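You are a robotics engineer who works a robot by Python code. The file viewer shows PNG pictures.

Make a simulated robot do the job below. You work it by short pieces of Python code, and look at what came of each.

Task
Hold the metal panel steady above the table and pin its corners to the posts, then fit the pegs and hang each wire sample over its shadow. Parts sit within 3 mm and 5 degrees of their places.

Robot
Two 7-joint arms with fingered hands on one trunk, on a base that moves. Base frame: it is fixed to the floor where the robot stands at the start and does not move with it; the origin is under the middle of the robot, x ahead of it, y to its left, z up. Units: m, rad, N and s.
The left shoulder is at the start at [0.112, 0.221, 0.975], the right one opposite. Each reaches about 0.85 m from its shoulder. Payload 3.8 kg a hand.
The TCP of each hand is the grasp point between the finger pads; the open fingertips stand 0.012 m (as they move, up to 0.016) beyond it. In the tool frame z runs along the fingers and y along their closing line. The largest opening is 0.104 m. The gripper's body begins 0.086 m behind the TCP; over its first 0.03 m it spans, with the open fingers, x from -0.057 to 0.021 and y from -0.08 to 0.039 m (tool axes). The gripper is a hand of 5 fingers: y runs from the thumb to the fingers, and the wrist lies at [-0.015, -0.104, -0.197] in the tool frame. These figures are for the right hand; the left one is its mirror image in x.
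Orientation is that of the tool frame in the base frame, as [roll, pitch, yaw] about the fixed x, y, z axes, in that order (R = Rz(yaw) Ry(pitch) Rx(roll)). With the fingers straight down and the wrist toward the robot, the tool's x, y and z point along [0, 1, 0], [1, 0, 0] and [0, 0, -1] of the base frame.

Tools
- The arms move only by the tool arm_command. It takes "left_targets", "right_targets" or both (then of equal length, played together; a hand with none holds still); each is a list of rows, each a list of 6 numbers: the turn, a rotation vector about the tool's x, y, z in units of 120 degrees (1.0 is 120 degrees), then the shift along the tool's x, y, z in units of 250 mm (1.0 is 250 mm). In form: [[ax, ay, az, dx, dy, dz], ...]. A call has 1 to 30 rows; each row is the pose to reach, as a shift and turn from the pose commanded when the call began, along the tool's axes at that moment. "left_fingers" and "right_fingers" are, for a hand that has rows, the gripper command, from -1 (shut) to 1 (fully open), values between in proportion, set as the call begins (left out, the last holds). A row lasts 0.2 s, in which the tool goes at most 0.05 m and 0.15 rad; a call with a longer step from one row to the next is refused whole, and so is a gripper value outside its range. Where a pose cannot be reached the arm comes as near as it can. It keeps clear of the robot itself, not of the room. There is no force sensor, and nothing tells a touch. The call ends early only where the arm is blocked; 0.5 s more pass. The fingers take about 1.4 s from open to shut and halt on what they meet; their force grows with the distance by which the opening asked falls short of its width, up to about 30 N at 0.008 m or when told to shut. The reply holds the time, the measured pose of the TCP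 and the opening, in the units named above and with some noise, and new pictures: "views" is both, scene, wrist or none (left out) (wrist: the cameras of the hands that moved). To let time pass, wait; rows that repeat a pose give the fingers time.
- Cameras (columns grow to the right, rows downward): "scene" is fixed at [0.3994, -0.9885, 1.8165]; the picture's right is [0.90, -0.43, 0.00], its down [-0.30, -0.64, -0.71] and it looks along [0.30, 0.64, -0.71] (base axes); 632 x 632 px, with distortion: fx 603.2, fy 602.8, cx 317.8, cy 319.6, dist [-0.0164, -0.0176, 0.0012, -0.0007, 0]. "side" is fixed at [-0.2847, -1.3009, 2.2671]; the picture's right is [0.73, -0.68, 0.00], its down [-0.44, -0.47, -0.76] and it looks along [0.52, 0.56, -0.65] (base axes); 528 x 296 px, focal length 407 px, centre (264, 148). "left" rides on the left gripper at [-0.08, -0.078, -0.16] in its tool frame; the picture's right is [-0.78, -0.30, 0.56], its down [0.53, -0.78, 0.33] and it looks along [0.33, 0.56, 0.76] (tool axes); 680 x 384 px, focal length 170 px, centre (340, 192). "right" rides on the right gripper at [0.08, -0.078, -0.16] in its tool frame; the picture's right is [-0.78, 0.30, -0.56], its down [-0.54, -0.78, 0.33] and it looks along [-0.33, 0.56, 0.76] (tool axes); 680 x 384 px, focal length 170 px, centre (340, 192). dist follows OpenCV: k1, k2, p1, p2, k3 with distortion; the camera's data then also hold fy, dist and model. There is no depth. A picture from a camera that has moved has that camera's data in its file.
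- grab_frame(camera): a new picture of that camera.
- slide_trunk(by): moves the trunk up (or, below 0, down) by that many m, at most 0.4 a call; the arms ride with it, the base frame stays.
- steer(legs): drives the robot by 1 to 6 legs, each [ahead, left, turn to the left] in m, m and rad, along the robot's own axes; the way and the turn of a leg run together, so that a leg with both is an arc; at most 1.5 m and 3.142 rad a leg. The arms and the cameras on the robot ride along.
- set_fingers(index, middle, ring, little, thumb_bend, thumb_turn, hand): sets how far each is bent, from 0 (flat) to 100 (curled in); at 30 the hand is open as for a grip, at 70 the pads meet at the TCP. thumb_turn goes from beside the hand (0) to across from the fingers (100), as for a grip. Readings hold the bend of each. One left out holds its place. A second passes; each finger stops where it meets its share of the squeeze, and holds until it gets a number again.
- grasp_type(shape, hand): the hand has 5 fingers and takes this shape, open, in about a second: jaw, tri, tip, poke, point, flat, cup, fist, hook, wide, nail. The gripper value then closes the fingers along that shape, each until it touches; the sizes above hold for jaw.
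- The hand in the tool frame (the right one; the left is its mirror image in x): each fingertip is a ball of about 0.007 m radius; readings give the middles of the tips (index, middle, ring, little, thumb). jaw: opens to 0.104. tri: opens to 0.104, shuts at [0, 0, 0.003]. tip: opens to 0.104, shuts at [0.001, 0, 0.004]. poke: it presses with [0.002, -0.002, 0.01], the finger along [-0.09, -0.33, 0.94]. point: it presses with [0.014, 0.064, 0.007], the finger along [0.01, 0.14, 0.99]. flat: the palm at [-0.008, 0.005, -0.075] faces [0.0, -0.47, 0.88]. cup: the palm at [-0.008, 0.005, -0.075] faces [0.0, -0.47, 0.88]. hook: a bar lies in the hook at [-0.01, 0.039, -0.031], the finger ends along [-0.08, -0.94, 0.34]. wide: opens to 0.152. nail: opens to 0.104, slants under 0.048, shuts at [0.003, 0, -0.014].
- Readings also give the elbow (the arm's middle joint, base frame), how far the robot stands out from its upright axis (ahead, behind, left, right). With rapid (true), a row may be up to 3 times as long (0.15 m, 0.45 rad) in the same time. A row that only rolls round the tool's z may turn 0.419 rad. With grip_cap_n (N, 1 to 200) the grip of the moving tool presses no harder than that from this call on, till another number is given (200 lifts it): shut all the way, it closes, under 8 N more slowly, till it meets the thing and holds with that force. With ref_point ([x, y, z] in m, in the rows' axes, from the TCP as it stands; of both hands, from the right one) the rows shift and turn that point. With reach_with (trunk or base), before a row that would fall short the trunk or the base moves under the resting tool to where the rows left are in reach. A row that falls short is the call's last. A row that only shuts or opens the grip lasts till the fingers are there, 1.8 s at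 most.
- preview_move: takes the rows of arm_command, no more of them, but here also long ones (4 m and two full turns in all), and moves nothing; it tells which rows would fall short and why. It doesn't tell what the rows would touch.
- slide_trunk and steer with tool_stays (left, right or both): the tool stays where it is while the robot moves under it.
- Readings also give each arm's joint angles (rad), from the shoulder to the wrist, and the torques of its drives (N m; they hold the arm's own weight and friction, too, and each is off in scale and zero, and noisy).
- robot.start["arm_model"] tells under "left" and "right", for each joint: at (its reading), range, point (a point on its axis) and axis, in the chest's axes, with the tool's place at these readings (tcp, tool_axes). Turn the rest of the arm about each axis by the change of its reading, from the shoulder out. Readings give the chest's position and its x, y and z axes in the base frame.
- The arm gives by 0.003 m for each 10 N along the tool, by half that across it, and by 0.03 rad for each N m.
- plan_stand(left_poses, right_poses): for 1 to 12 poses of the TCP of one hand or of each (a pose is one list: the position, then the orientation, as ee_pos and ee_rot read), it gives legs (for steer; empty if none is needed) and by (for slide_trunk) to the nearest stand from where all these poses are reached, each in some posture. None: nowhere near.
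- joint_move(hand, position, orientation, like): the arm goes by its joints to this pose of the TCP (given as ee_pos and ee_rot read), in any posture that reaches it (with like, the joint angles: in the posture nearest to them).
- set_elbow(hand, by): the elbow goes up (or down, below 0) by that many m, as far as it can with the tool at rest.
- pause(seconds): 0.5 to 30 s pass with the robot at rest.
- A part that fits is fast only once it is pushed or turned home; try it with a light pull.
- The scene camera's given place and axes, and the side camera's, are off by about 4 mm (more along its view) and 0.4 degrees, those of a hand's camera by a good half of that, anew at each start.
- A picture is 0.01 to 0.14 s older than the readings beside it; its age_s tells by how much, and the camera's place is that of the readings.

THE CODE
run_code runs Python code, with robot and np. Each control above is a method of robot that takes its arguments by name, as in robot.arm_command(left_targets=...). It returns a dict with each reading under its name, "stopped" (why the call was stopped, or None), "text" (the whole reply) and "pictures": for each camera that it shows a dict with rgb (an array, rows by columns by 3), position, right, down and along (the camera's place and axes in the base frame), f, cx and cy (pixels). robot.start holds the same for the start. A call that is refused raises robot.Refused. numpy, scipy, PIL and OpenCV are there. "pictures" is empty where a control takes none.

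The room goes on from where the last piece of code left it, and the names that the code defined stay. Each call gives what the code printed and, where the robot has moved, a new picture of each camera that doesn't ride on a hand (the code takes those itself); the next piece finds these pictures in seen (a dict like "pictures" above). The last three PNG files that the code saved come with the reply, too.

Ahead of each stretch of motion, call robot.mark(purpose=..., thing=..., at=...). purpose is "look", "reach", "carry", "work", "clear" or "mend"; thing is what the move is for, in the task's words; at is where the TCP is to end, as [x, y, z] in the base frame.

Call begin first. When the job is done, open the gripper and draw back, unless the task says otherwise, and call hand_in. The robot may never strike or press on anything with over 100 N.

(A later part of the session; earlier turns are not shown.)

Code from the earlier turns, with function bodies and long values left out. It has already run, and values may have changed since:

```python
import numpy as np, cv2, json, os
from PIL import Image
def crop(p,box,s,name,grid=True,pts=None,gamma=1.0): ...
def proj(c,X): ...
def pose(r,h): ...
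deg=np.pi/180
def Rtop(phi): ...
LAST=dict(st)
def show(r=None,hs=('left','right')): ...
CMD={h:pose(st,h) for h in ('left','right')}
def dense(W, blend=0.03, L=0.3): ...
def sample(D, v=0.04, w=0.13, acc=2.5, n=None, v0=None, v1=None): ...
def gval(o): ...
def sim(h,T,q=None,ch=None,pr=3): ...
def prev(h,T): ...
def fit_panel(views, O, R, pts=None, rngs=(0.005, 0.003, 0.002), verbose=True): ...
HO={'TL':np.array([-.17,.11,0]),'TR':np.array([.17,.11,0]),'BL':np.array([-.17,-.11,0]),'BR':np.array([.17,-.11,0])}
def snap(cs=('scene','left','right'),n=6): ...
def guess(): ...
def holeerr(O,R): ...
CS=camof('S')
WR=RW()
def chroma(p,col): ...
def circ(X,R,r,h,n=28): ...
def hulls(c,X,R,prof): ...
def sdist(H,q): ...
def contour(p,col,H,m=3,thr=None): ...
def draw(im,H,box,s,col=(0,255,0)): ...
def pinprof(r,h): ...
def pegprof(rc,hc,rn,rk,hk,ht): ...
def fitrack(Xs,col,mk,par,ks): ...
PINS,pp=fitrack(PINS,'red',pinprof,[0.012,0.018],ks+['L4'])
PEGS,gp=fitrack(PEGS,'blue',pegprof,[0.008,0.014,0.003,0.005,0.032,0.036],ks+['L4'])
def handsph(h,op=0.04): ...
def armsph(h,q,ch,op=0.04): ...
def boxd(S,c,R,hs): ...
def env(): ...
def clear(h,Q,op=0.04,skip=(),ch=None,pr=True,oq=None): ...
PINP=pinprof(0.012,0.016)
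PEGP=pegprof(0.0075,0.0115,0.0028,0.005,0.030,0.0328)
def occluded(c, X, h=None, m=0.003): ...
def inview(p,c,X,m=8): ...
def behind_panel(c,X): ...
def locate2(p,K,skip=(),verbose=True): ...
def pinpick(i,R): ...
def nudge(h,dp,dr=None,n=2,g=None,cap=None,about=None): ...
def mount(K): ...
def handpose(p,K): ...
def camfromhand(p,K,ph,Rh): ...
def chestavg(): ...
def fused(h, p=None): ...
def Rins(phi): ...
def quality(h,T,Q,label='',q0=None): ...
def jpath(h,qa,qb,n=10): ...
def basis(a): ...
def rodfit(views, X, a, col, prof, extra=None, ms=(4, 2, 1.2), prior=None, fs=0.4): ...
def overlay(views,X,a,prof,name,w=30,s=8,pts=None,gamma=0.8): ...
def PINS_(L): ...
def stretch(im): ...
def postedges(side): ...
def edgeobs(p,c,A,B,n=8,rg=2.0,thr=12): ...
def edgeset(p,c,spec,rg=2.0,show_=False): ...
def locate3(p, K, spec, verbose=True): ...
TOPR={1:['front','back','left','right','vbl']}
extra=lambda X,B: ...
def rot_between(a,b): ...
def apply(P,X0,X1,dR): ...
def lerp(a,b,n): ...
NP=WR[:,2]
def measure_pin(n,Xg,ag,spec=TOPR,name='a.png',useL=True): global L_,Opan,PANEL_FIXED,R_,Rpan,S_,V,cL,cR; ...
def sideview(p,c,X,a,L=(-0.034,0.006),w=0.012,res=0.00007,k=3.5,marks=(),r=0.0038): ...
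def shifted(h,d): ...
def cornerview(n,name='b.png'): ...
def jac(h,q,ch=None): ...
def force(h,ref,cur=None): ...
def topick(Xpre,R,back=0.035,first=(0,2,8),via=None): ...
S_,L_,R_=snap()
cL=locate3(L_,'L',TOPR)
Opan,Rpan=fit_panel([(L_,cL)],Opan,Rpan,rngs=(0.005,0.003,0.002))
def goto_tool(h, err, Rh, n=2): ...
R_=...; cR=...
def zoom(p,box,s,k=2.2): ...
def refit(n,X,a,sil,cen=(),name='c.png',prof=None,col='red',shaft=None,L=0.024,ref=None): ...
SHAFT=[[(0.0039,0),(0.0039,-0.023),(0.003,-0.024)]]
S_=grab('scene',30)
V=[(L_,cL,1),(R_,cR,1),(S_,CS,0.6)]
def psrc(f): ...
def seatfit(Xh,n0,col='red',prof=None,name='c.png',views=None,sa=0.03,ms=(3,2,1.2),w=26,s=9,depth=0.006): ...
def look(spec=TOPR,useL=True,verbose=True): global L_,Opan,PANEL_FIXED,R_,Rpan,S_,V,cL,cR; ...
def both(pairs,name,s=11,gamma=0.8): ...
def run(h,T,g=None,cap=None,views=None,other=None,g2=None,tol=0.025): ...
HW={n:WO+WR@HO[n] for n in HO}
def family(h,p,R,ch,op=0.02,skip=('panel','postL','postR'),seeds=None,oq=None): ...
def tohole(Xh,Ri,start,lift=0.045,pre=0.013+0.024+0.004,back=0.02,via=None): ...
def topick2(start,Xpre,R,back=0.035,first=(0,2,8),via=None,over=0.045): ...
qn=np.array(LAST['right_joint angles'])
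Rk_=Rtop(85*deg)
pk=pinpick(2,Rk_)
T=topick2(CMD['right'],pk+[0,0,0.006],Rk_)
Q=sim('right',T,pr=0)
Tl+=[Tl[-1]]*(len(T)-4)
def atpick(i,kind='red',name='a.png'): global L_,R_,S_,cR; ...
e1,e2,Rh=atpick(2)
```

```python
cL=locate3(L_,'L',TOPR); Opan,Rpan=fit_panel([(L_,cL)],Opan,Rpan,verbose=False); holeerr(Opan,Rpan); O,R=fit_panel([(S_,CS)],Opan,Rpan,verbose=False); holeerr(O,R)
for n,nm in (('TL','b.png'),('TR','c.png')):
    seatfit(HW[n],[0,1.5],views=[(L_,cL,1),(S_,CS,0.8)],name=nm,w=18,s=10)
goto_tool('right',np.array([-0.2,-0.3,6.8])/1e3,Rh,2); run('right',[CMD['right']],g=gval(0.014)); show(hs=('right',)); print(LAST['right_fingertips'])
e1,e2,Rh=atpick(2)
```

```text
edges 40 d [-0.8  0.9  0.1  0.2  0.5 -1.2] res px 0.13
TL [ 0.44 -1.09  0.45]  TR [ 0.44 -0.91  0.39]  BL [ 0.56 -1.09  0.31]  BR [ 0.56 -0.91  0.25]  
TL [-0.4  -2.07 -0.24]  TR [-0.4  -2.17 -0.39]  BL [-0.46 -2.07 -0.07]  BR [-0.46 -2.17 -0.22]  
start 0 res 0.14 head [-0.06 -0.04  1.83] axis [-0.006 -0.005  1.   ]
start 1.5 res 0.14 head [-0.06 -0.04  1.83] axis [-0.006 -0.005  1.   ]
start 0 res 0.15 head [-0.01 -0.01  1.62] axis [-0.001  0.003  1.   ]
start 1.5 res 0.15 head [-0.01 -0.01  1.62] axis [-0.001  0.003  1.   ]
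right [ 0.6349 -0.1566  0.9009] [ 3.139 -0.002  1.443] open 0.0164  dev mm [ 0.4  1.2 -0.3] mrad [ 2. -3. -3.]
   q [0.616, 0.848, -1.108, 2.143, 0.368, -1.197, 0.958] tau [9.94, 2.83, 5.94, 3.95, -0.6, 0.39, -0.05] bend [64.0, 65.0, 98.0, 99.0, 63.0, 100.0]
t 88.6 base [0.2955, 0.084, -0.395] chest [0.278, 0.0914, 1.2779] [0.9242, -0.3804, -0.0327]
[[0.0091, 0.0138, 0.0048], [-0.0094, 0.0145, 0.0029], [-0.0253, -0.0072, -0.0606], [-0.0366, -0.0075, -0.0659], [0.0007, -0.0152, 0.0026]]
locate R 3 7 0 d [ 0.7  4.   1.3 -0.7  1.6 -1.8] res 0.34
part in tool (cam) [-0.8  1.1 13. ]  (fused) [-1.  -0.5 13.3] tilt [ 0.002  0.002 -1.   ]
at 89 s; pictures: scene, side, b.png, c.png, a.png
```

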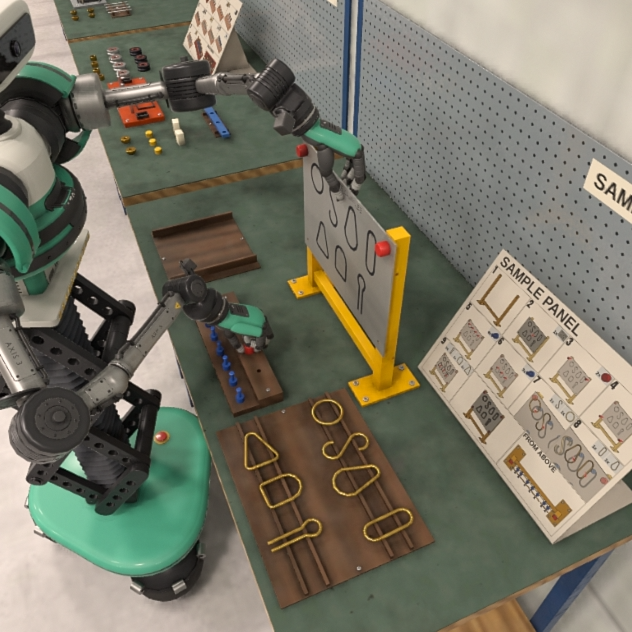

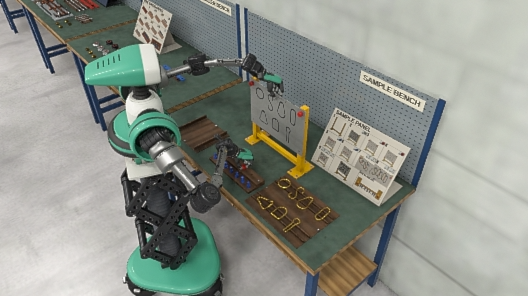

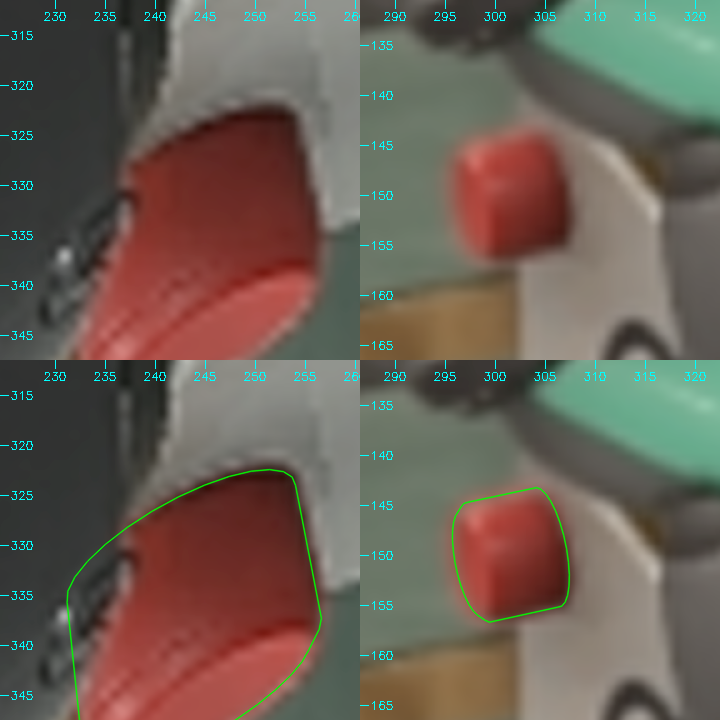

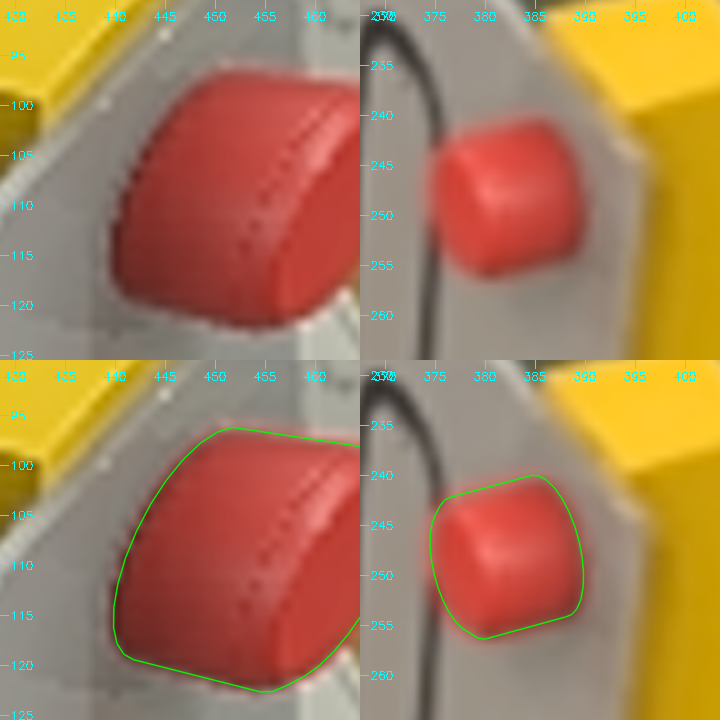

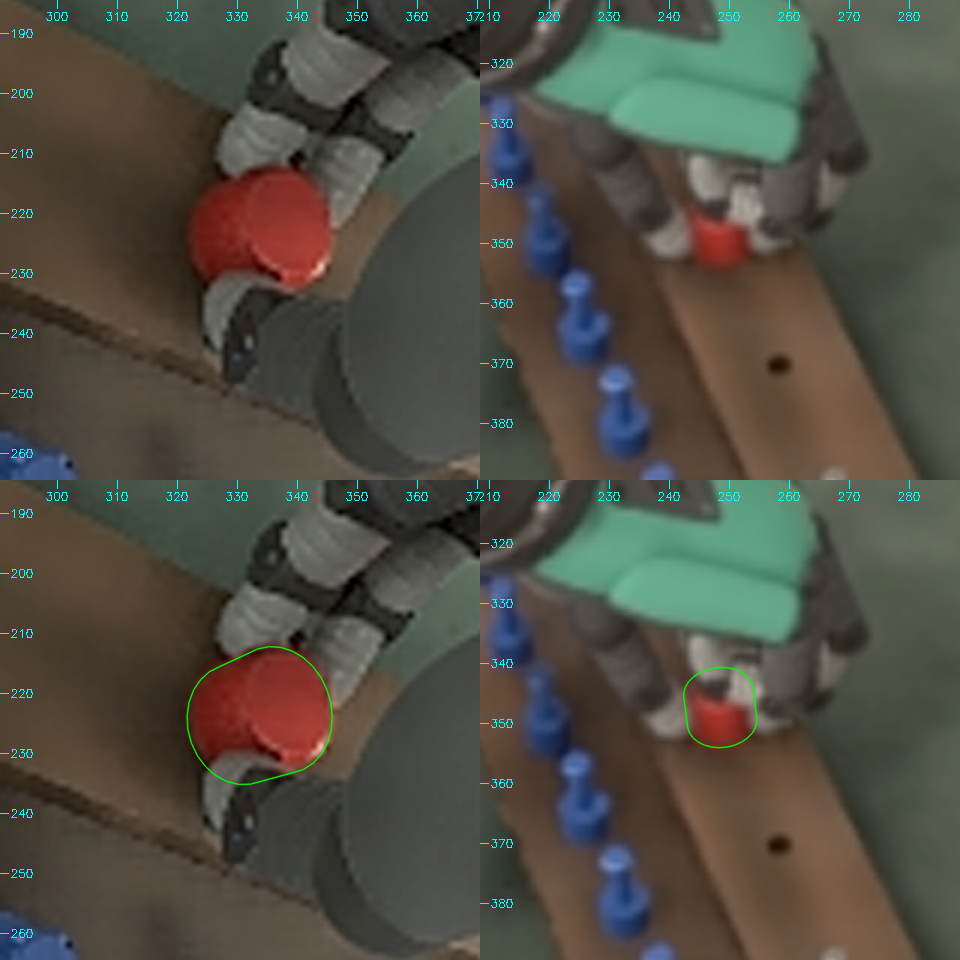

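```python
PINLEFT={0}; Rgp=R_
Ri=Rins(-30*deg); hole=HW['BR']; it=np.array([-0.8,0.8,13.2])/1e3
T=tohole(hole+WR@[0.0002,-0.0005,0]-Ri[:,:2]@it[:2],Ri,CMD['right'],pre=0.0132+0.024+0.006); Q=sim('right',T,pr=0); quality('right',T,Q); clear('right',Q[2:],0.02); prev('right',T)
robot.mark(purpose='carry',thing='bottom right pin',at=[float(x) for x in T[-1][0]])
run('right',T); show(); ph,Rh=fused('right')
X,a=measure_pin('BR',ph+Rh@it,-Rh[:,2]); cornerview('BR')
```

```text
n 23 end [ 0.14  0.16 -0.24  1.74 -0.56 -0.73  2.77] margin 0.23 maxdq 0.14 travel 6.8 min|j6| 0.73 err 0.0000 elbow [ 0.27 -0.19  0.99]
clear mm: rack 25@0, peg4 27@0, panel 31@20, peg3 33@0, belly 33@20, postR 34@20
every row is in reach
right fingertips at the last pose, as now bent (base frame): [[0.791, -0.356, 1.001], [0.79, -0.347, 0.986], [0.728, -0.318, 0.982], [0.723, -0.312, 0.973], [0.791, -0.324, 1.009]]
left [ 0.835  -0.17    1.2206] [3.077 0.087 1.161] open 0.0012  dev mm [-1.1  1.4  3.7] mrad [-1. -2. -0.]
   q [1.642, 0.241, -1.236, 1.328, 0.949, -1.473, 1.025] tau [19.29, 0.24, 8.68, 1.39, -1.2, 1.26, 0.12] bend [68.0, 71.0, 73.0, 71.0, 73.0, 100.0]
right [ 0.7881 -0.3394  1.002 ] [-1.574 -1.044 -1.61 ] open 0.017  dev mm [ 0.4 -0.3  1.3] mrad [ 3.  1. -2.]
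   q [0.145, 0.141, -0.229, 1.735, -0.562, -0.726, 2.751] tau [10.81, 0.45, 1.08, 6.75, -0.58, 0.69, -0.15] bend [64.0, 65.0, 100.0, 100.0, 62.0, 100.0]
t 93.6 base [0.2955, 0.084, -0.395] chest [0.2779, 0.0915, 1.2777] [0.9243, -0.3803, -0.0327]
edges 40 d [ 0.4  0.3 -0.3 -0.2 -0.3 -0.4] res px 0.11
scene: TL [-0.43 -2.11 -0.29]  TR [-0.43 -2.25 -0.42]  BL [-0.52 -2.11 -0.29]  BR [-0.52 -2.25 -0.42]  
left : TL [ 0.85 -1.21 -0.19]  TR [ 0.85 -1.44  0.  ]  BL [ 0.7  -1.21 -0.26]  BR [ 0.7  -1.44 -0.07]  
locate R 0 0 168 d [-0.   0.1  2.9 -0.9 -2.3  0.7] res 0.15
res 0.18 in tool [-0.6  1.2 12.1] [-0.0435 -0.0177  0.9989] head [ 1.3   0.93 30.21] axis [0.0351 0.0305 0.9989] tip [0.46 0.2  6.23]
at 94 s; pictures: scene, side, a.png, b.png
```

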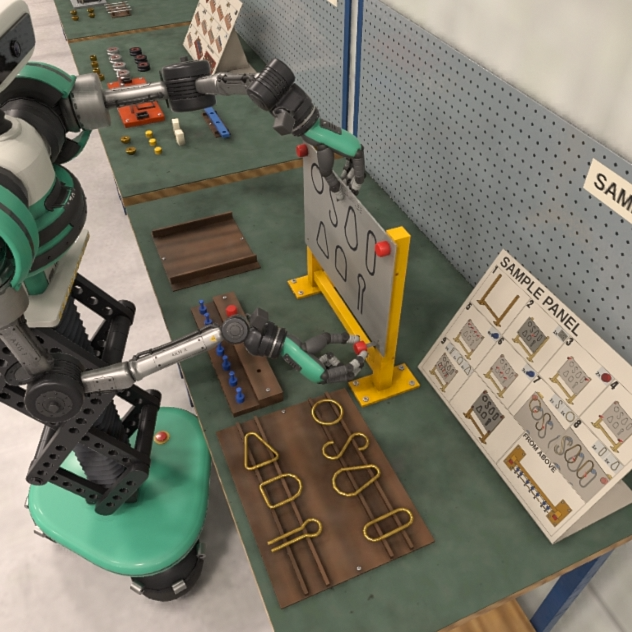

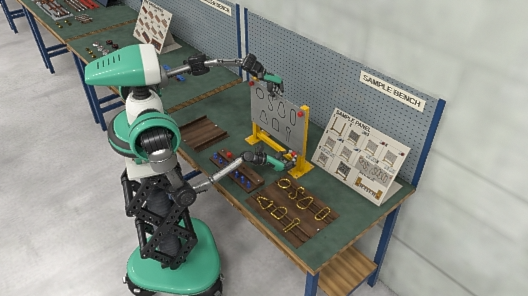

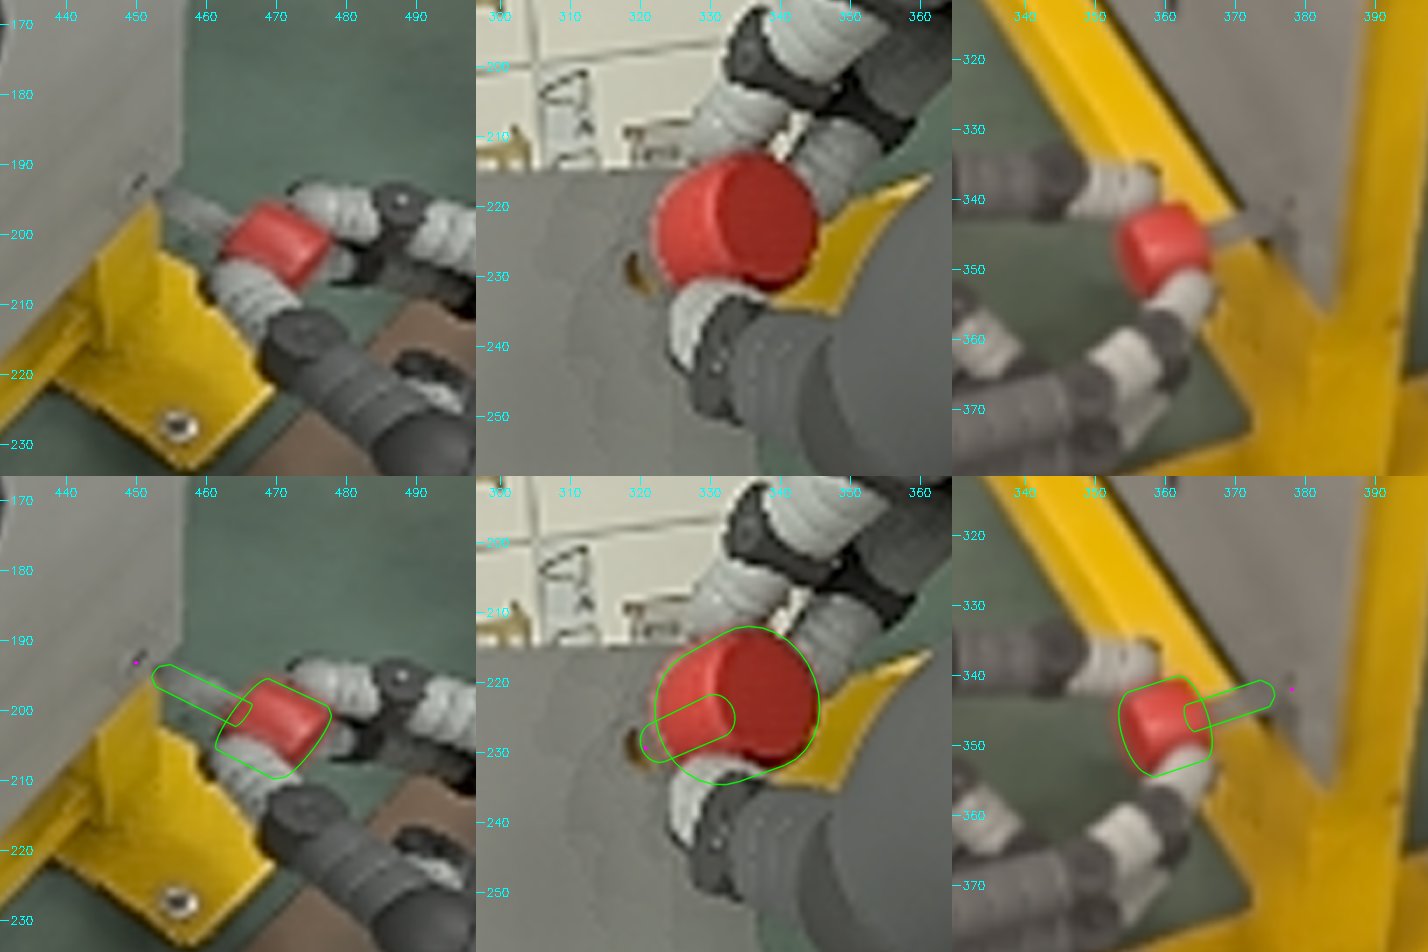

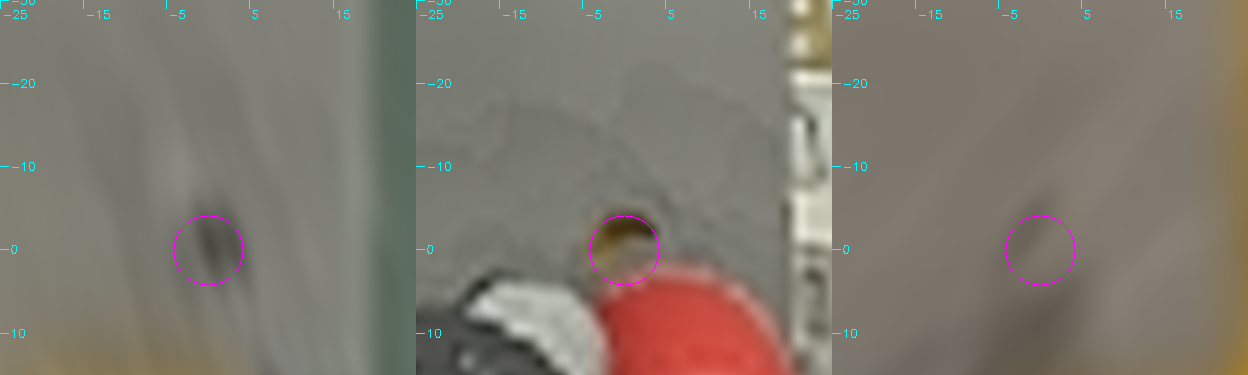

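```python
print(SHAFT)
def zview(X,a,prof,at,name,ws=(12,12,12),s=19,k=2.5,pts=None,views=None):
    tl=[]
    for (p,c,_),w in zip(views or V,ws):
        uv=np.round(proj(c,at)).astype(int); box=[uv[0]-w,uv[1]-w,uv[0]+w,uv[1]+w]; ss=s*ws[0]/w
        im=zoom(p,box,ss,k); im2=draw(im.copy(),hulls(c,X,basis(a),prof),box,ss)
        if pts is not None:
            for q in proj(c,np.array(pts)): cv2.circle(im2,(int((q[0]-box[0]+.5)*ss),int((q[1]-box[1]+.5)*ss)),1,(255,0,255),-1)
        tl.append(np.vstack([im,im2]))
    Image.fromarray(np.hstack(tl)).save(name)
def ringpts(Xc,r,n=40): t=np.linspace(0,2*np.pi,n); return Xc+np.outer(np.cos(t),WR[:,0])*r+np.outer(np.sin(t),WR[:,1])*r
zview(X,a,SHAFT,X-a*0.02,'a.png',pts=ringpts(Opan+Rpan@HO['BR'],0.0042))
```

```text
[[(0.0039, 0), (0.0039, -0.023), (0.003, -0.024)]]
at 94 s; pictures: a.png
```

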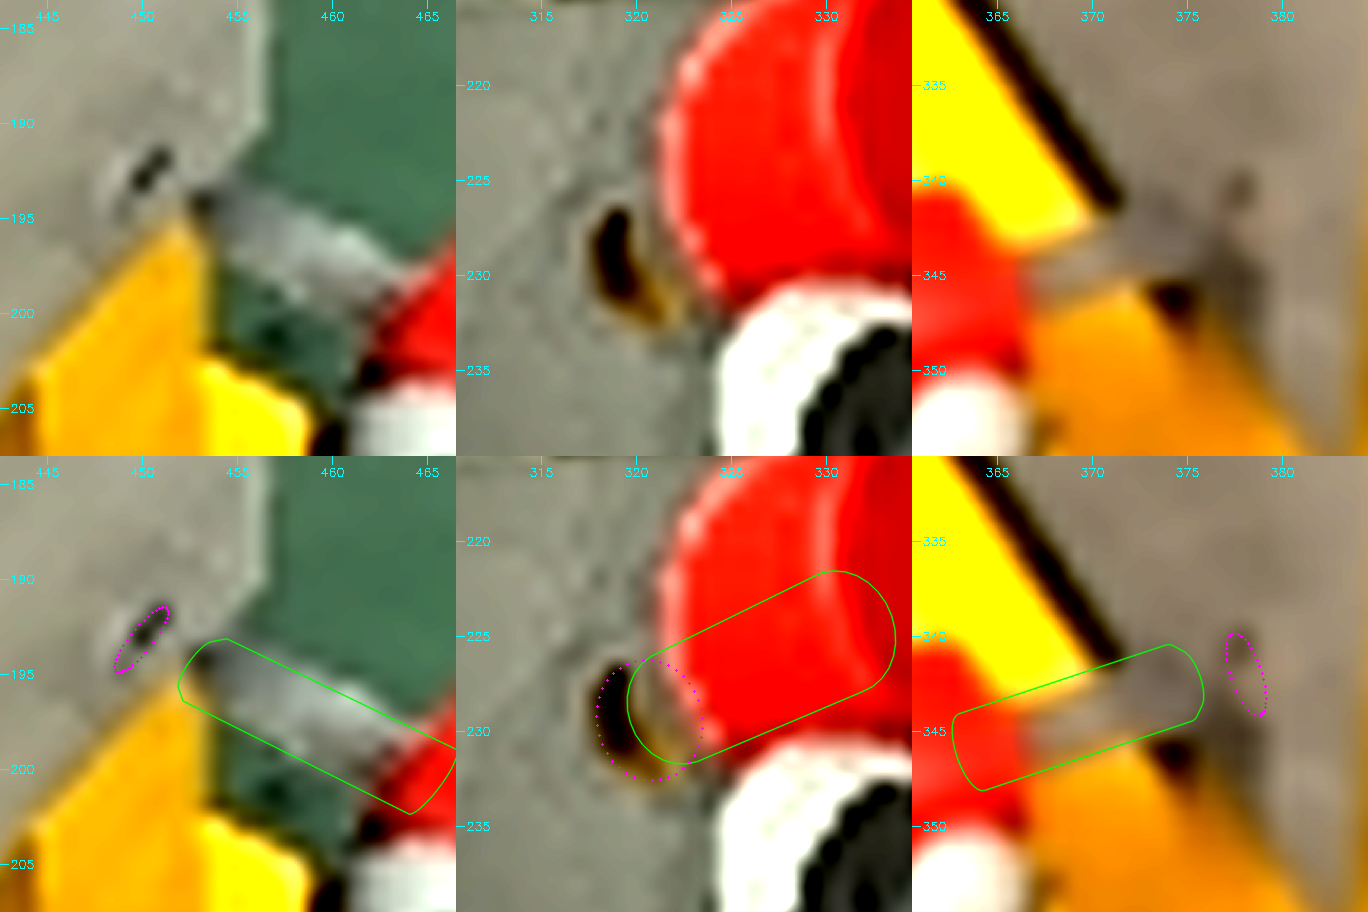

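```python
ref=dict(LAST)
robot.mark(purpose='work',thing='bottom right pin',at=[float(x) for x in shifted('right',[0,0,-30])[0]])
P1=shifted('right',[-0.5,-1.1,-4]); P2=shifted('right',[-0.6,-1.2,-12])
run('right',lerp(CMD['right'],P1,2)+lerp(P1,P2,3)); show(hs=('right',)); print('F',np.round(force('right',ref),1),'left',np.round(force('left',ref),1))
X,a=measure_pin('BR',X-NP*0.012,a)
```

```text
right [ 0.7989 -0.3397  0.9992] [-1.574 -1.044 -1.607] open 0.017  dev mm [-0.8 -0.7 -0.3] mrad [3. 1. 1.]
   q [0.182, 0.126, -0.229, 1.684, -0.569, -0.71, 2.751] tau [10.73, 1.48, 2.05, 6.47, -0.66, 0.54, -0.07] bend [64.0, 65.0, 100.0, 100.0, 62.0, 100.0]
t 95.8 base [0.2955, 0.084, -0.395] chest [0.2779, 0.0917, 1.2777] [0.9243, -0.3803, -0.0326]
F [ 1.8 -0.2 -0. ] left [-0.6 -0.   0.6]
edges 40 d [ 0.4  0.2 -0.4 -0.2 -0.2 -0.4] res px 0.12
scene: TL [-0.46 -2.11 -0.29]  TR [-0.46 -2.29 -0.43]  BL [-0.57 -2.11 -0.3 ]  BR [-0.57 -2.29 -0.44]  
left : TL [ 0.66 -1.08 -0.15]  TR [ 0.66 -1.26  0.14]  BL [ 0.54 -1.08 -0.27]  BR [ 0.54 -1.26  0.01]  
locate R 0 0 158 d [ 0.1 -0.3  0.7 -1.6 -3.8  0.2] res 0.16
res 0.17 in tool [-1.5  2.  12.9] [-0.1067  0.0559  0.9927] head [ 2.21 -1.6  17.48] axis [0.0071 0.1215 0.9926] tip [ 2.04 -4.51 -6.34]
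at 96 s; pictures: scene, side, a.png
```

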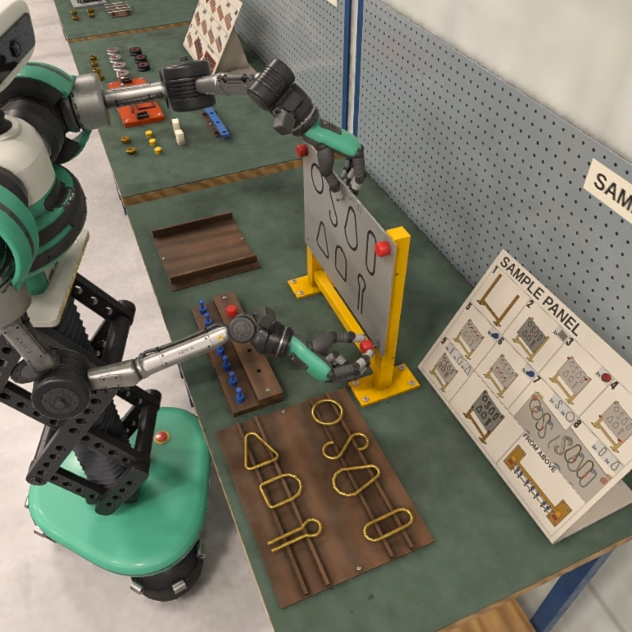

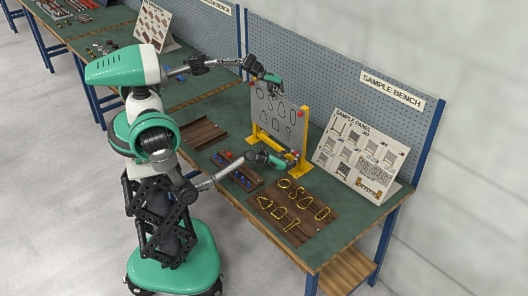

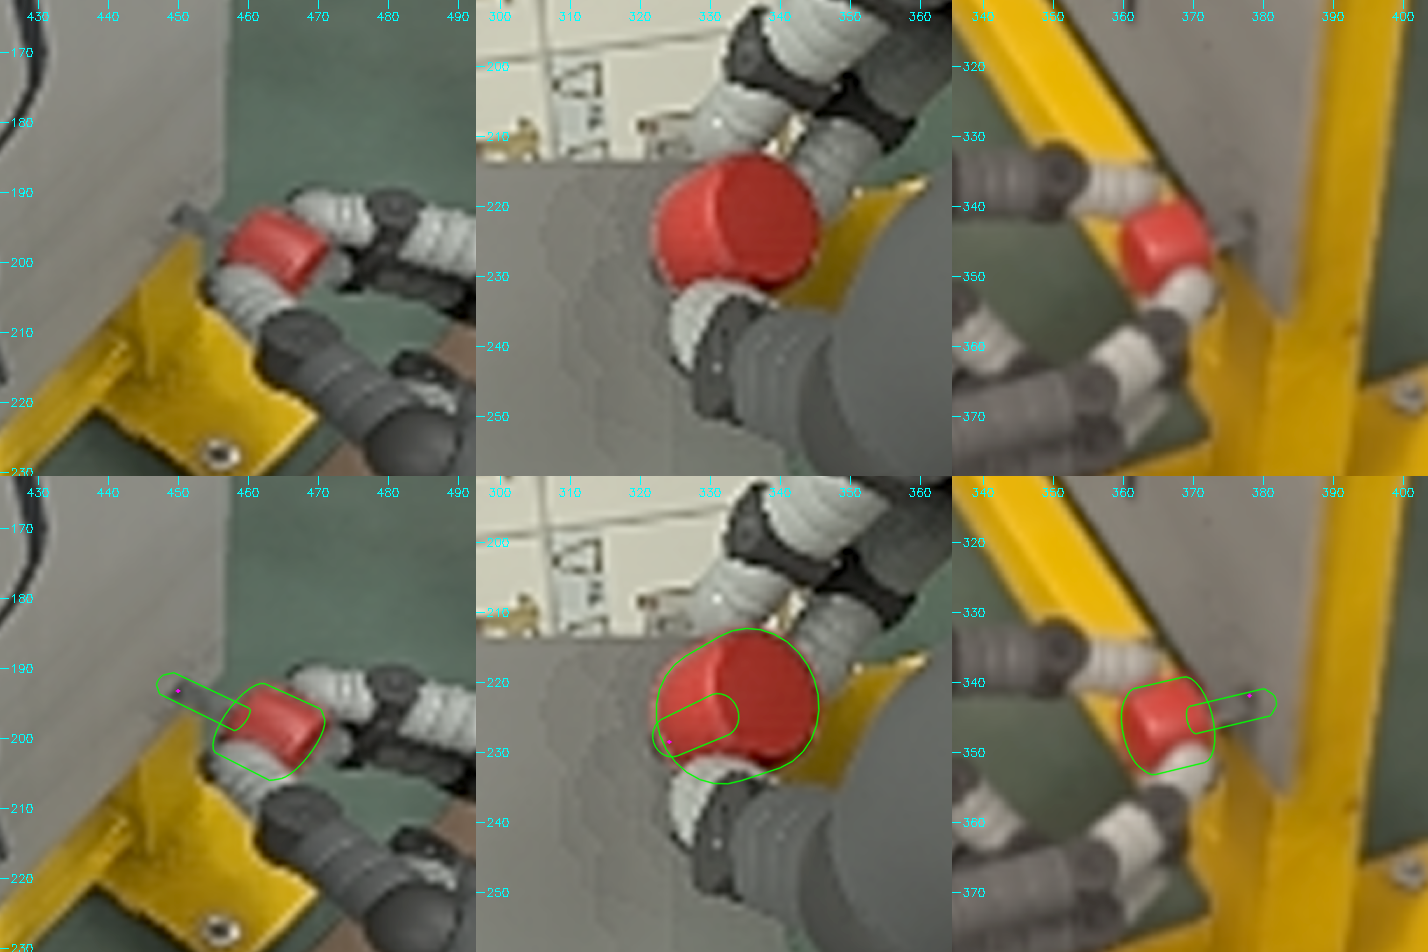

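```python
print('cmd',(CMD['right'][0]-hole)@WR*1e3)
Tr=lerp(CMD['right'],shifted('right',[-1.0,0.6,-29]),8); Tl=[CMD['left']]*4+lerp(CMD['left'],shifted('left',[0,-0.5,-3]),4)
run('right',Tr,other=Tl); show(); print('F',np.round(force('right',ref),1),'left',np.round(force('left',ref),1))
look(); print('TCP n',(pose(LAST,'right')[0]-hole)@WR*1e3); X,a=seatfit(hole,[1,3,5],w=20,s=11)
```

```text
cmd [-0.6928 -0.6072 31.2   ]
left [ 0.8341 -0.1705  1.2195] [3.073 0.086 1.163] open 0.0  dev mm [-5.   1.   3.1] mrad [-2. -6.  2.]
   q [1.641, 0.239, -1.236, 1.318, 0.949, -1.468, 1.018] tau [20.7, -0.72, 9.53, 2.32, -1.04, 1.36, 0.15] bend [68.0, 71.0, 73.0, 71.0, 72.0, 100.0]
right [ 0.8182 -0.3383  0.9994] [-1.576 -1.045 -1.61 ] open 0.018  dev mm [-10.5   0.8  -0.7] mrad [ 2.  3. -3.]
   q [0.253, 0.099, -0.243, 1.592, -0.593, -0.705, 2.773] tau [17.97, -1.42, -0.34, 7.58, -0.3, 2.59, -0.24] bend [66.0, 68.0, 100.0, 100.0, 61.0, 100.0]
t 97.9 base [0.2954, 0.084, -0.395] chest [0.2734, 0.0926, 1.2765] [0.9242, -0.3807, -0.03]
F [  3.2   1.1 -23.2] left [-0.2  2.5  2.2]
edges 40 d [-0.2  0.3  0.2  0.3  0.2 -1.3] res px 0.11
scene: TL [-0.24 -1.96  0.49]  TR [-0.24 -1.97 -0.07]  BL [-0.24 -1.96  0.3 ]  BR [-0.24 -1.97 -0.26]  
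left : TL [ 0.81 -1.37  0.71]  TR [ 0.81 -1.32  0.26]  BL [ 0.84 -1.36  0.31]  BR [ 0.84 -1.32 -0.13]  
locate R 1 0 145 d [ 0.4 -0.6 -0.7 -1.  -3.7 -0.8] res 0.18
TCP n [-2.1107 -0.7465 12.7072]
start 1 res 0.22 head [ 1.42 -0.83  4.35] axis [0.001 0.    1.   ]
start 3 res 0.25 head [ 1.39 -0.38  4.58] axis [ 0.001 -0.033  0.999]
start 5 res 0.25 head [ 1.39 -0.38  4.58] axis [ 0.001 -0.033  0.999]
at 98 s; pictures: scene, side, c.png
```

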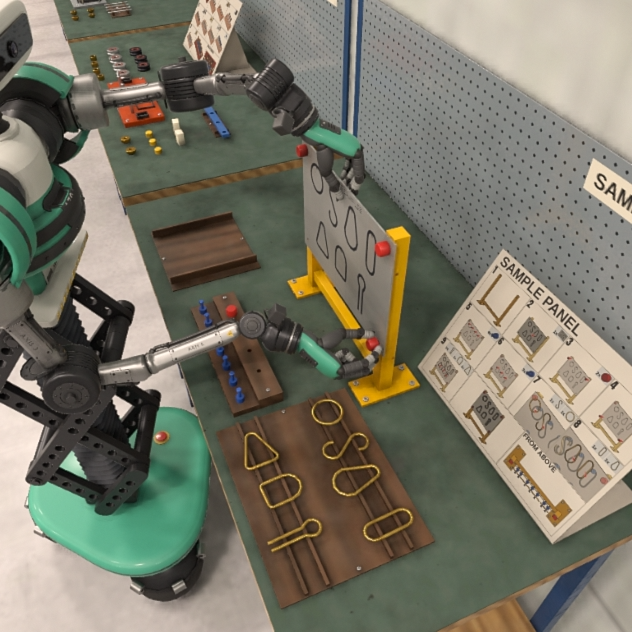

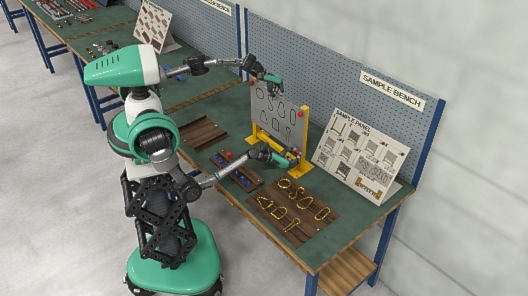

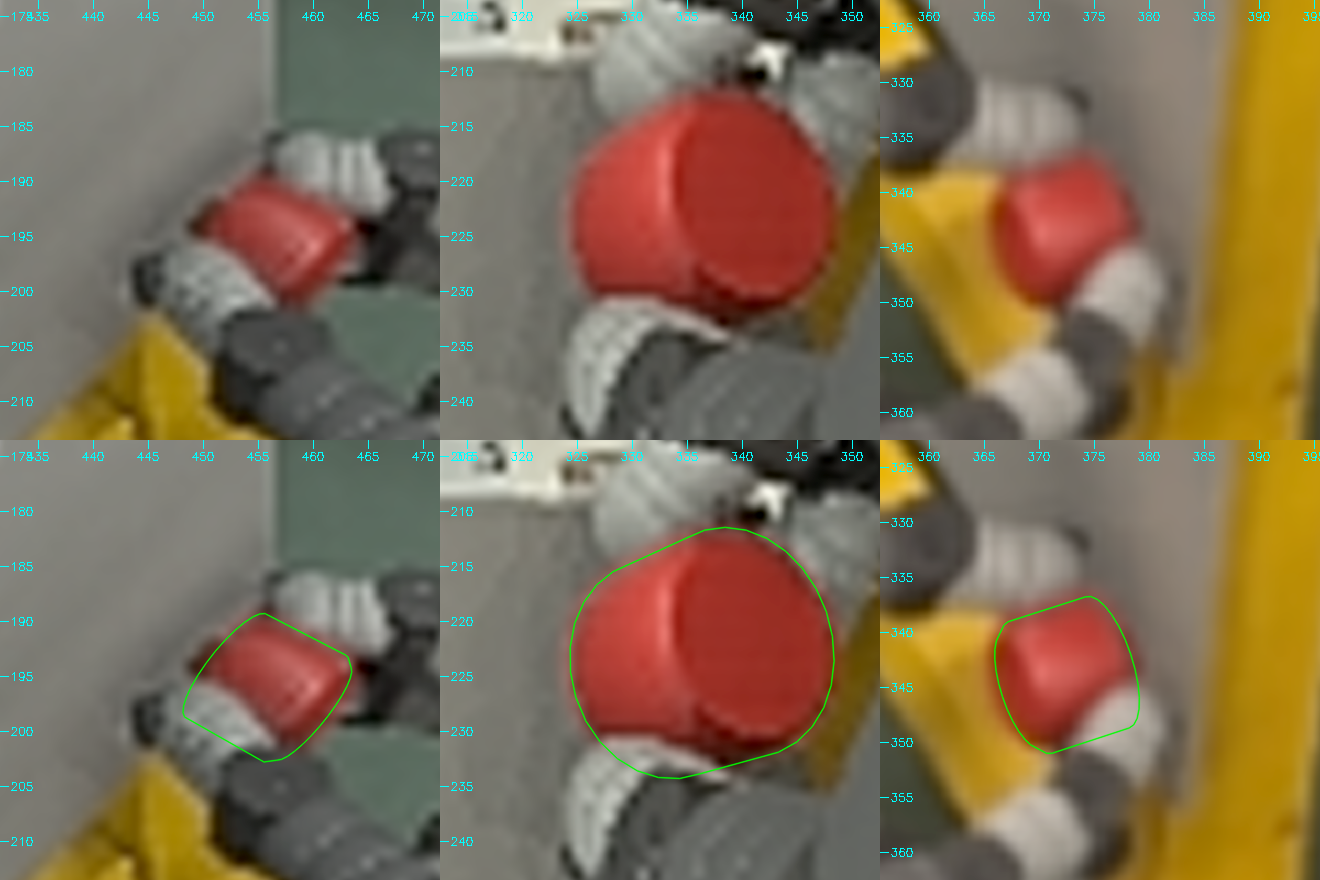

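```python
ph,Rh=handpose(R_,'R'); print('in tool',np.round((X-ph)@Rh*1e3,1),'cam TCP',np.round((ph-hole)@WR*1e3,1),'fused',np.round((fused('right',R_)[0]-hole)@WR*1e3,1),'cmd',np.round((CMD['right'][0]-hole)@WR*1e3,1)); print(LAST['right_fingertips'])
robot.mark(purpose='mend',thing='bottom right pin (slid in the fingers)',at=[float(x) for x in shifted('right',[1.0,0.3,18])[0]])
P1=shifted('right',[0.5,0,8]); P2=shifted('right',[1.0,0.3,18])
Tr=lerp(CMD['right'],P1,2)+lerp(P1,P2,2); Tl=lerp(CMD['left'],shifted('left',[0,0,3]),2); Tl+=[Tl[-1]]*2
run('right',Tr,g=gval(0.028),other=Tl); show(); print('F',np.round(force('right',ref),1))
look(); X,a=seatfit(hole,[1,3,5],w=20,s=11); ph,Rh=handpose(R_,'R'); print('in tool',np.round((X-ph)@Rh*1e3,1),'fused',np.round((X-fused('right',R_)[0])@Rh*1e3,1))
```

```text
in tool [-0.6  0.9  7. ] cam TCP [ 0.9  0.2 11.4] fused [-2.1 -1.1 11.6] cmd [-1.7 -0.   2.2]
[[0.0096, 0.0134, 0.004], [-0.0091, 0.0125, 0.0019], [-0.0247, -0.0043, -0.0656], [-0.0372, -0.0057, -0.07], [-0.0005, -0.0182, 0.002]]
left [ 0.8355 -0.1694  1.2181] [3.075 0.089 1.161] open 0.0  dev mm [-0.6  2.   1.7] mrad [-4. -3. -0.]
   q [1.642, 0.243, -1.234, 1.33, 0.949, -1.473, 1.023] tau [19.01, 1.22, 8.08, 0.86, -1.33, 0.78, 0.04] bend [68.0, 71.0, 73.0, 71.0, 72.0, 100.0]
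right [ 0.8123 -0.3406  1.0011] [-1.576 -1.045 -1.608] open 0.0292  dev mm [ 1.6 -1.2  0.7] mrad [ 2.  3. -1.]
   q [0.218, 0.112, -0.234, 1.641, -0.578, -0.71, 2.756] tau [10.81, -0.15, 0.89, 7.11, -0.67, 0.65, -0.12] bend [60.0, 61.0, 99.0, 100.0, 58.0, 100.0]
t 99.2 base [0.2956, 0.0839, -0.395] chest [0.2765, 0.0921, 1.2763] [0.9243, -0.3802, -0.0326]
F [-0.9  0.6  1.7]
edges 40 d [ 0.4  0.  -0.4 -0.  -0.  -0.6] res px 0.07
scene: TL [-0.45 -2.06 -0.26]  TR [-0.45 -2.25 -0.4 ]  BL [-0.57 -2.06 -0.27]  BR [-0.57 -2.25 -0.41]  
left : TL [ 0.67 -1.36 -0.06]  TR [ 0.67 -1.3   0.13]  BL [ 0.71 -1.36 -0.23]  BR [ 0.71 -1.3  -0.04]  
locate R 0 0 151 d [-0.  -0.   1.  -0.4 -1.9  0.3] res 0.15
start 1 res 0.28 head [ 0.74 -0.07  4.81] axis [ 0.003 -0.004  1.   ]
start 3 res 0.28 head [ 0.74 -0.07  4.81] axis [ 0.003 -0.004  1.   ]
start 5 res 0.26 head [ 0.41 -0.06  4.85] axis [ 0.037 -0.003  0.999]
in tool [-2.2 -0.4 14.1] fused [-0.1  0.5 14.5]
at 99 s; pictures: scene, side, c.png
```

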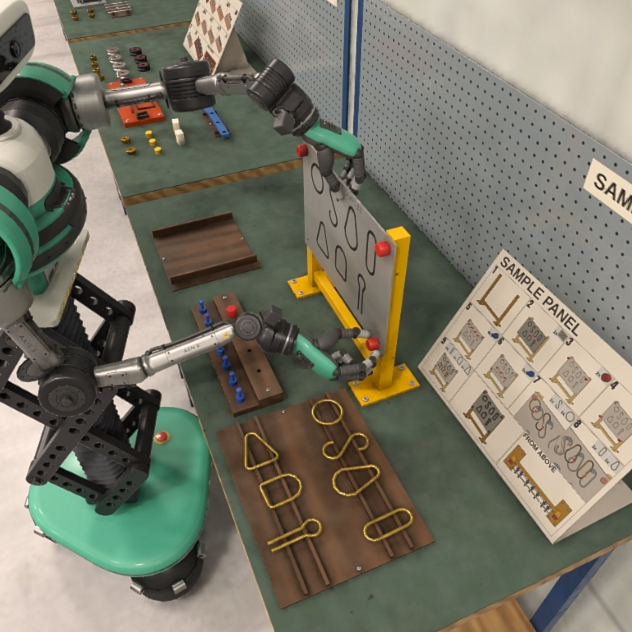

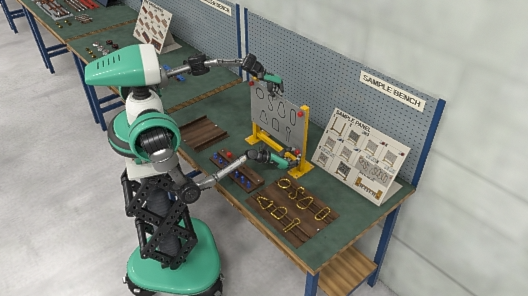

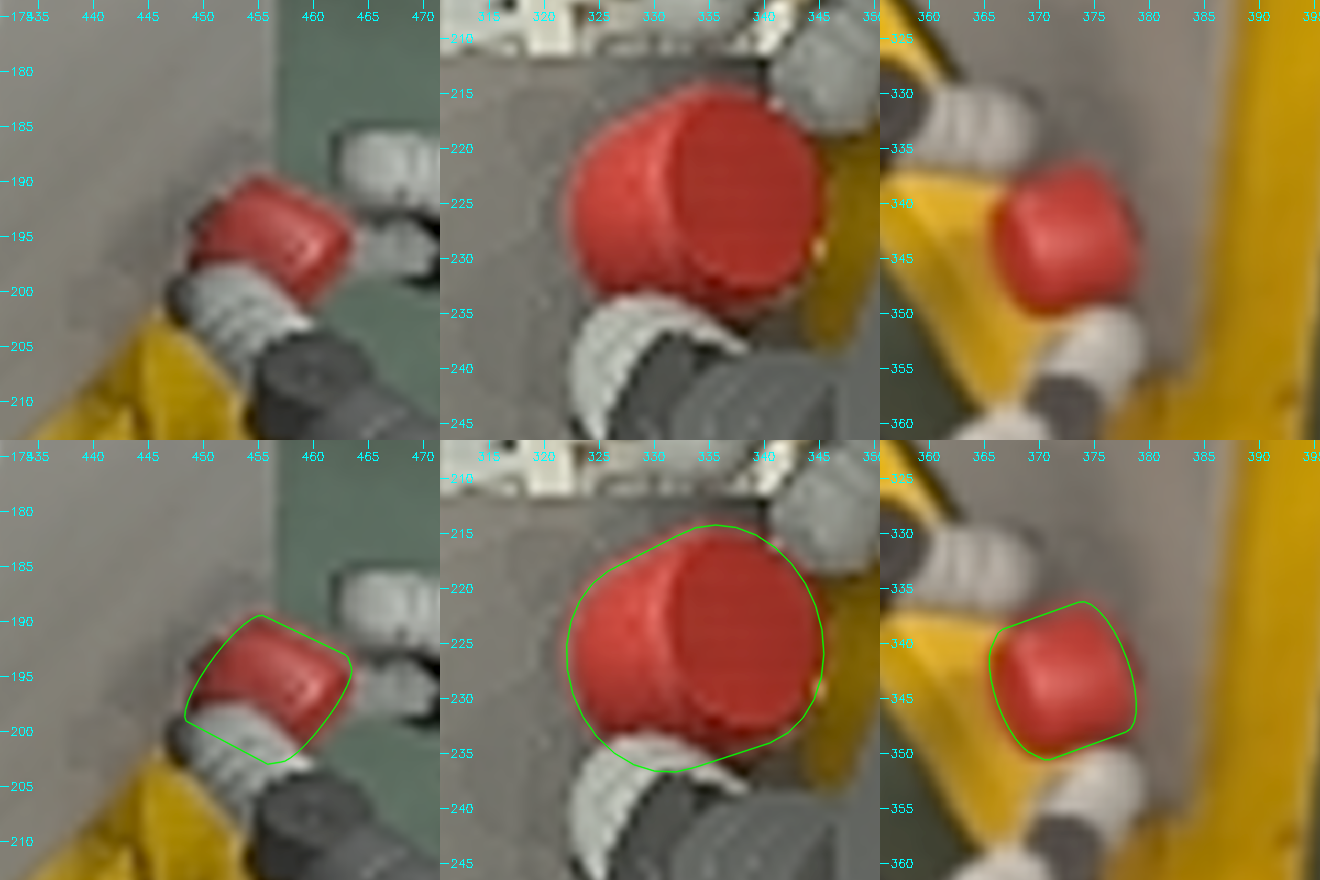

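```python
P1=(CMD['right'][0]+Rh@np.array([-0.8,-1.0,-1.2])/1e3,CMD['right'][1])
run('right',[P1]*3,g=gval(0.010)); show(hs=('right',)); print(LAST['right_fingertips'],'F',np.round(force('right',ref),1))
R_=snap(('right',))[0]; both([[(Rgp,(312,200,356,246)),(R_,(312,200,356,246))]],'a.png')
```

```text
right [ 0.8096 -0.3378  1.0002] [-1.576 -1.045 -1.608] open 0.0161  dev mm [ 0.1  0.3 -0.1] mrad [ 2.  3. -1.]
   q [0.211, 0.108, -0.234, 1.651, -0.583, -0.712, 2.756] tau [10.92, -0.14, 1.01, 6.85, -0.56, 0.6, -0.15] bend [65.0, 65.0, 97.0, 98.0, 63.0, 100.0]
t 100.3 base [0.2955, 0.084, -0.395] chest [0.2765, 0.0921, 1.2763] [0.9243, -0.3803, -0.0327]
[[0.0088, 0.014, 0.0042], [-0.0093, 0.0141, 0.0042], [-0.0245, -0.0069, -0.0586], [-0.036, -0.0083, -0.0643], [-0.0001, -0.0158, 0.0025]] F [-0.3  0.1  0.3]
at 100 s; pictures: scene, side, a.png
```

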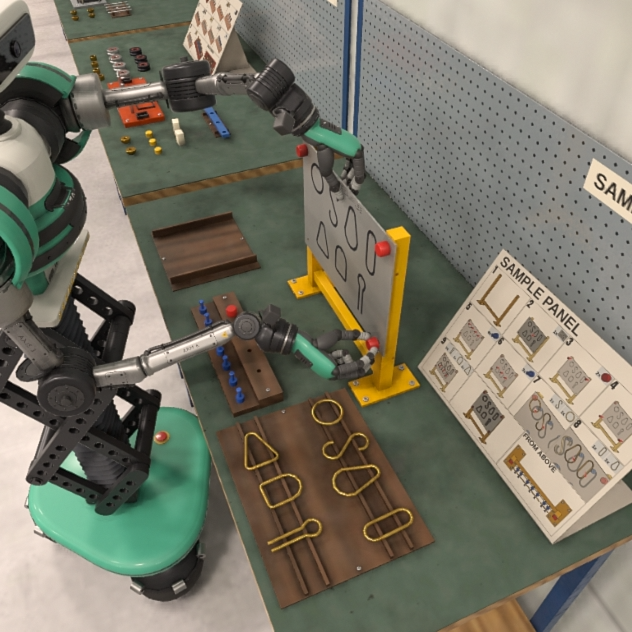

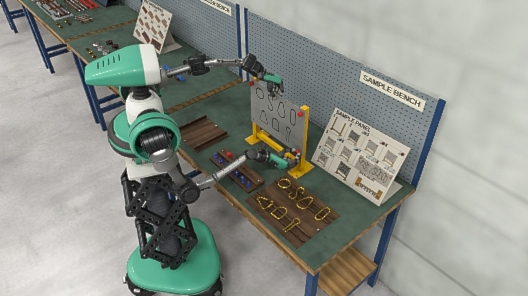

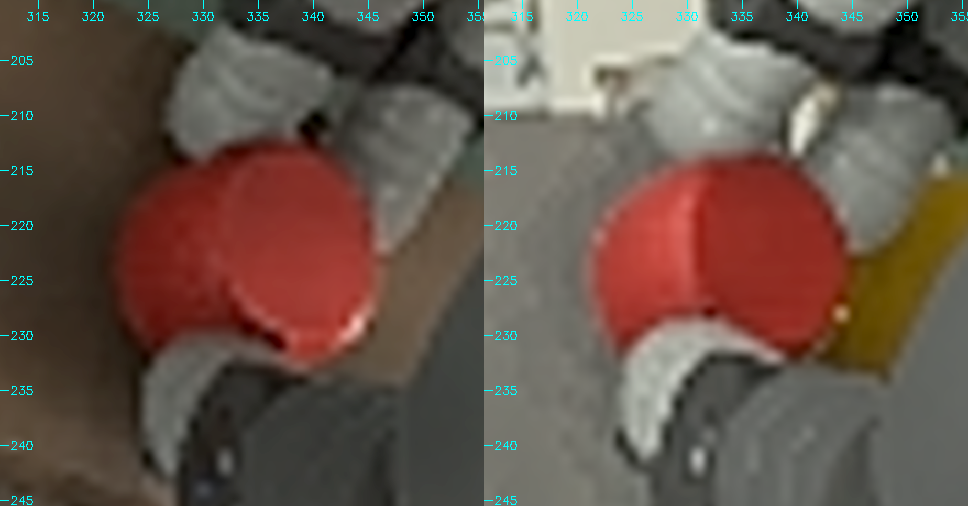

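```python
ref2=dict(LAST); robot.mark(purpose='work',thing='bottom right pin',at=[float(x) for x in shifted('right',[0,0,-3.5])[0]])
Tr=lerp(CMD['right'],shifted('right',[0,0,-16]),4); Tl=lerp(CMD['left'],shifted('left',[0,0,-3.5]),4)
run('right',Tr,other=Tl); show(); print('F',np.round(force('right',ref2),1),'left',np.round(force('left',ref2),1))
look(); print('TCP n',(pose(LAST,'right')[0]-hole)@WR*1e3); X,a=seatfit(hole,[1,3,5],w=20,s=11); ph,Rh=handpose(R_,'R'); print('in tool',np.round((X-ph)@Rh*1e3,1),LAST['right_fingertips'])
```

```text
left [ 0.8355 -0.1695  1.2184] [3.073 0.087 1.159] open 0.0  dev mm [-4.1  2.   2. ] mrad [-3. -6. -2.]
   q [1.641, 0.239, -1.234, 1.314, 0.948, -1.466, 1.014] tau [20.86, 0.71, 9.42, 1.68, -1.57, 1.32, 0.15] bend [68.0, 71.0, 73.0, 71.0, 72.0, 100.0]
right [ 0.8161 -0.3383  1.0014] [-1.578 -1.044 -1.609] open 0.0167  dev mm [-9.4  0.4  1.1] mrad [ 3.  3. -4.]
   q [0.246, 0.106, -0.248, 1.607, -0.592, -0.716, 2.777] tau [16.04, -1.14, -0.17, 6.93, -0.21, 2.12, -0.25] bend [66.0, 66.0, 100.0, 100.0, 62.0, 100.0]
t 101.6 base [0.2953, 0.084, -0.395] chest [0.2726, 0.092, 1.2768] [0.9242, -0.3807, -0.0299]
F [  2.8  -0.1 -19.3] left [0.3 4.4 1. ]
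edges 39 d [ 0.1  0.1 -0.2 -0.  -0.1 -0.5] res px 0.11
scene: TL [-0.43 -2.05 -0.26]  TR [-0.43 -2.25 -0.4 ]  BL [-0.55 -2.05 -0.26]  BR [-0.55 -2.25 -0.4 ]  
left : TL [ 0.79 -1.56  0.05]  TR [ 0.79 -1.33  0.08]  BL [ 0.94 -1.56 -0.11]  BR [ 0.94 -1.33 -0.08]  
locate R 1 0 150 d [-0.7 -0.2  1.7 -0.8 -1.7  0.1] res 0.16
TCP n [-2.0257  1.2535 14.8055]
start 1 res 0.19 head [ 0.81 -0.3   0.11] axis [ 0.    -0.048  0.999]
start 3 res 0.19 head [ 0.81 -0.3   0.11] axis [ 0.    -0.048  0.999]
start 5 res 0.19 head [ 0.33 -0.22  0.34] axis [ 0.048 -0.032  0.998]
in tool [-1.9  1.  13.9] [[0.0091, 0.0132, 0.0024], [-0.0106, 0.0139, 0.0033], [-0.0252, -0.0058, -0.0649], [-0.0375, -0.0057, -0.0701], [-0.0006, -0.0156, 0.0017]]
at 102 s; pictures: scene, side, c.png
```

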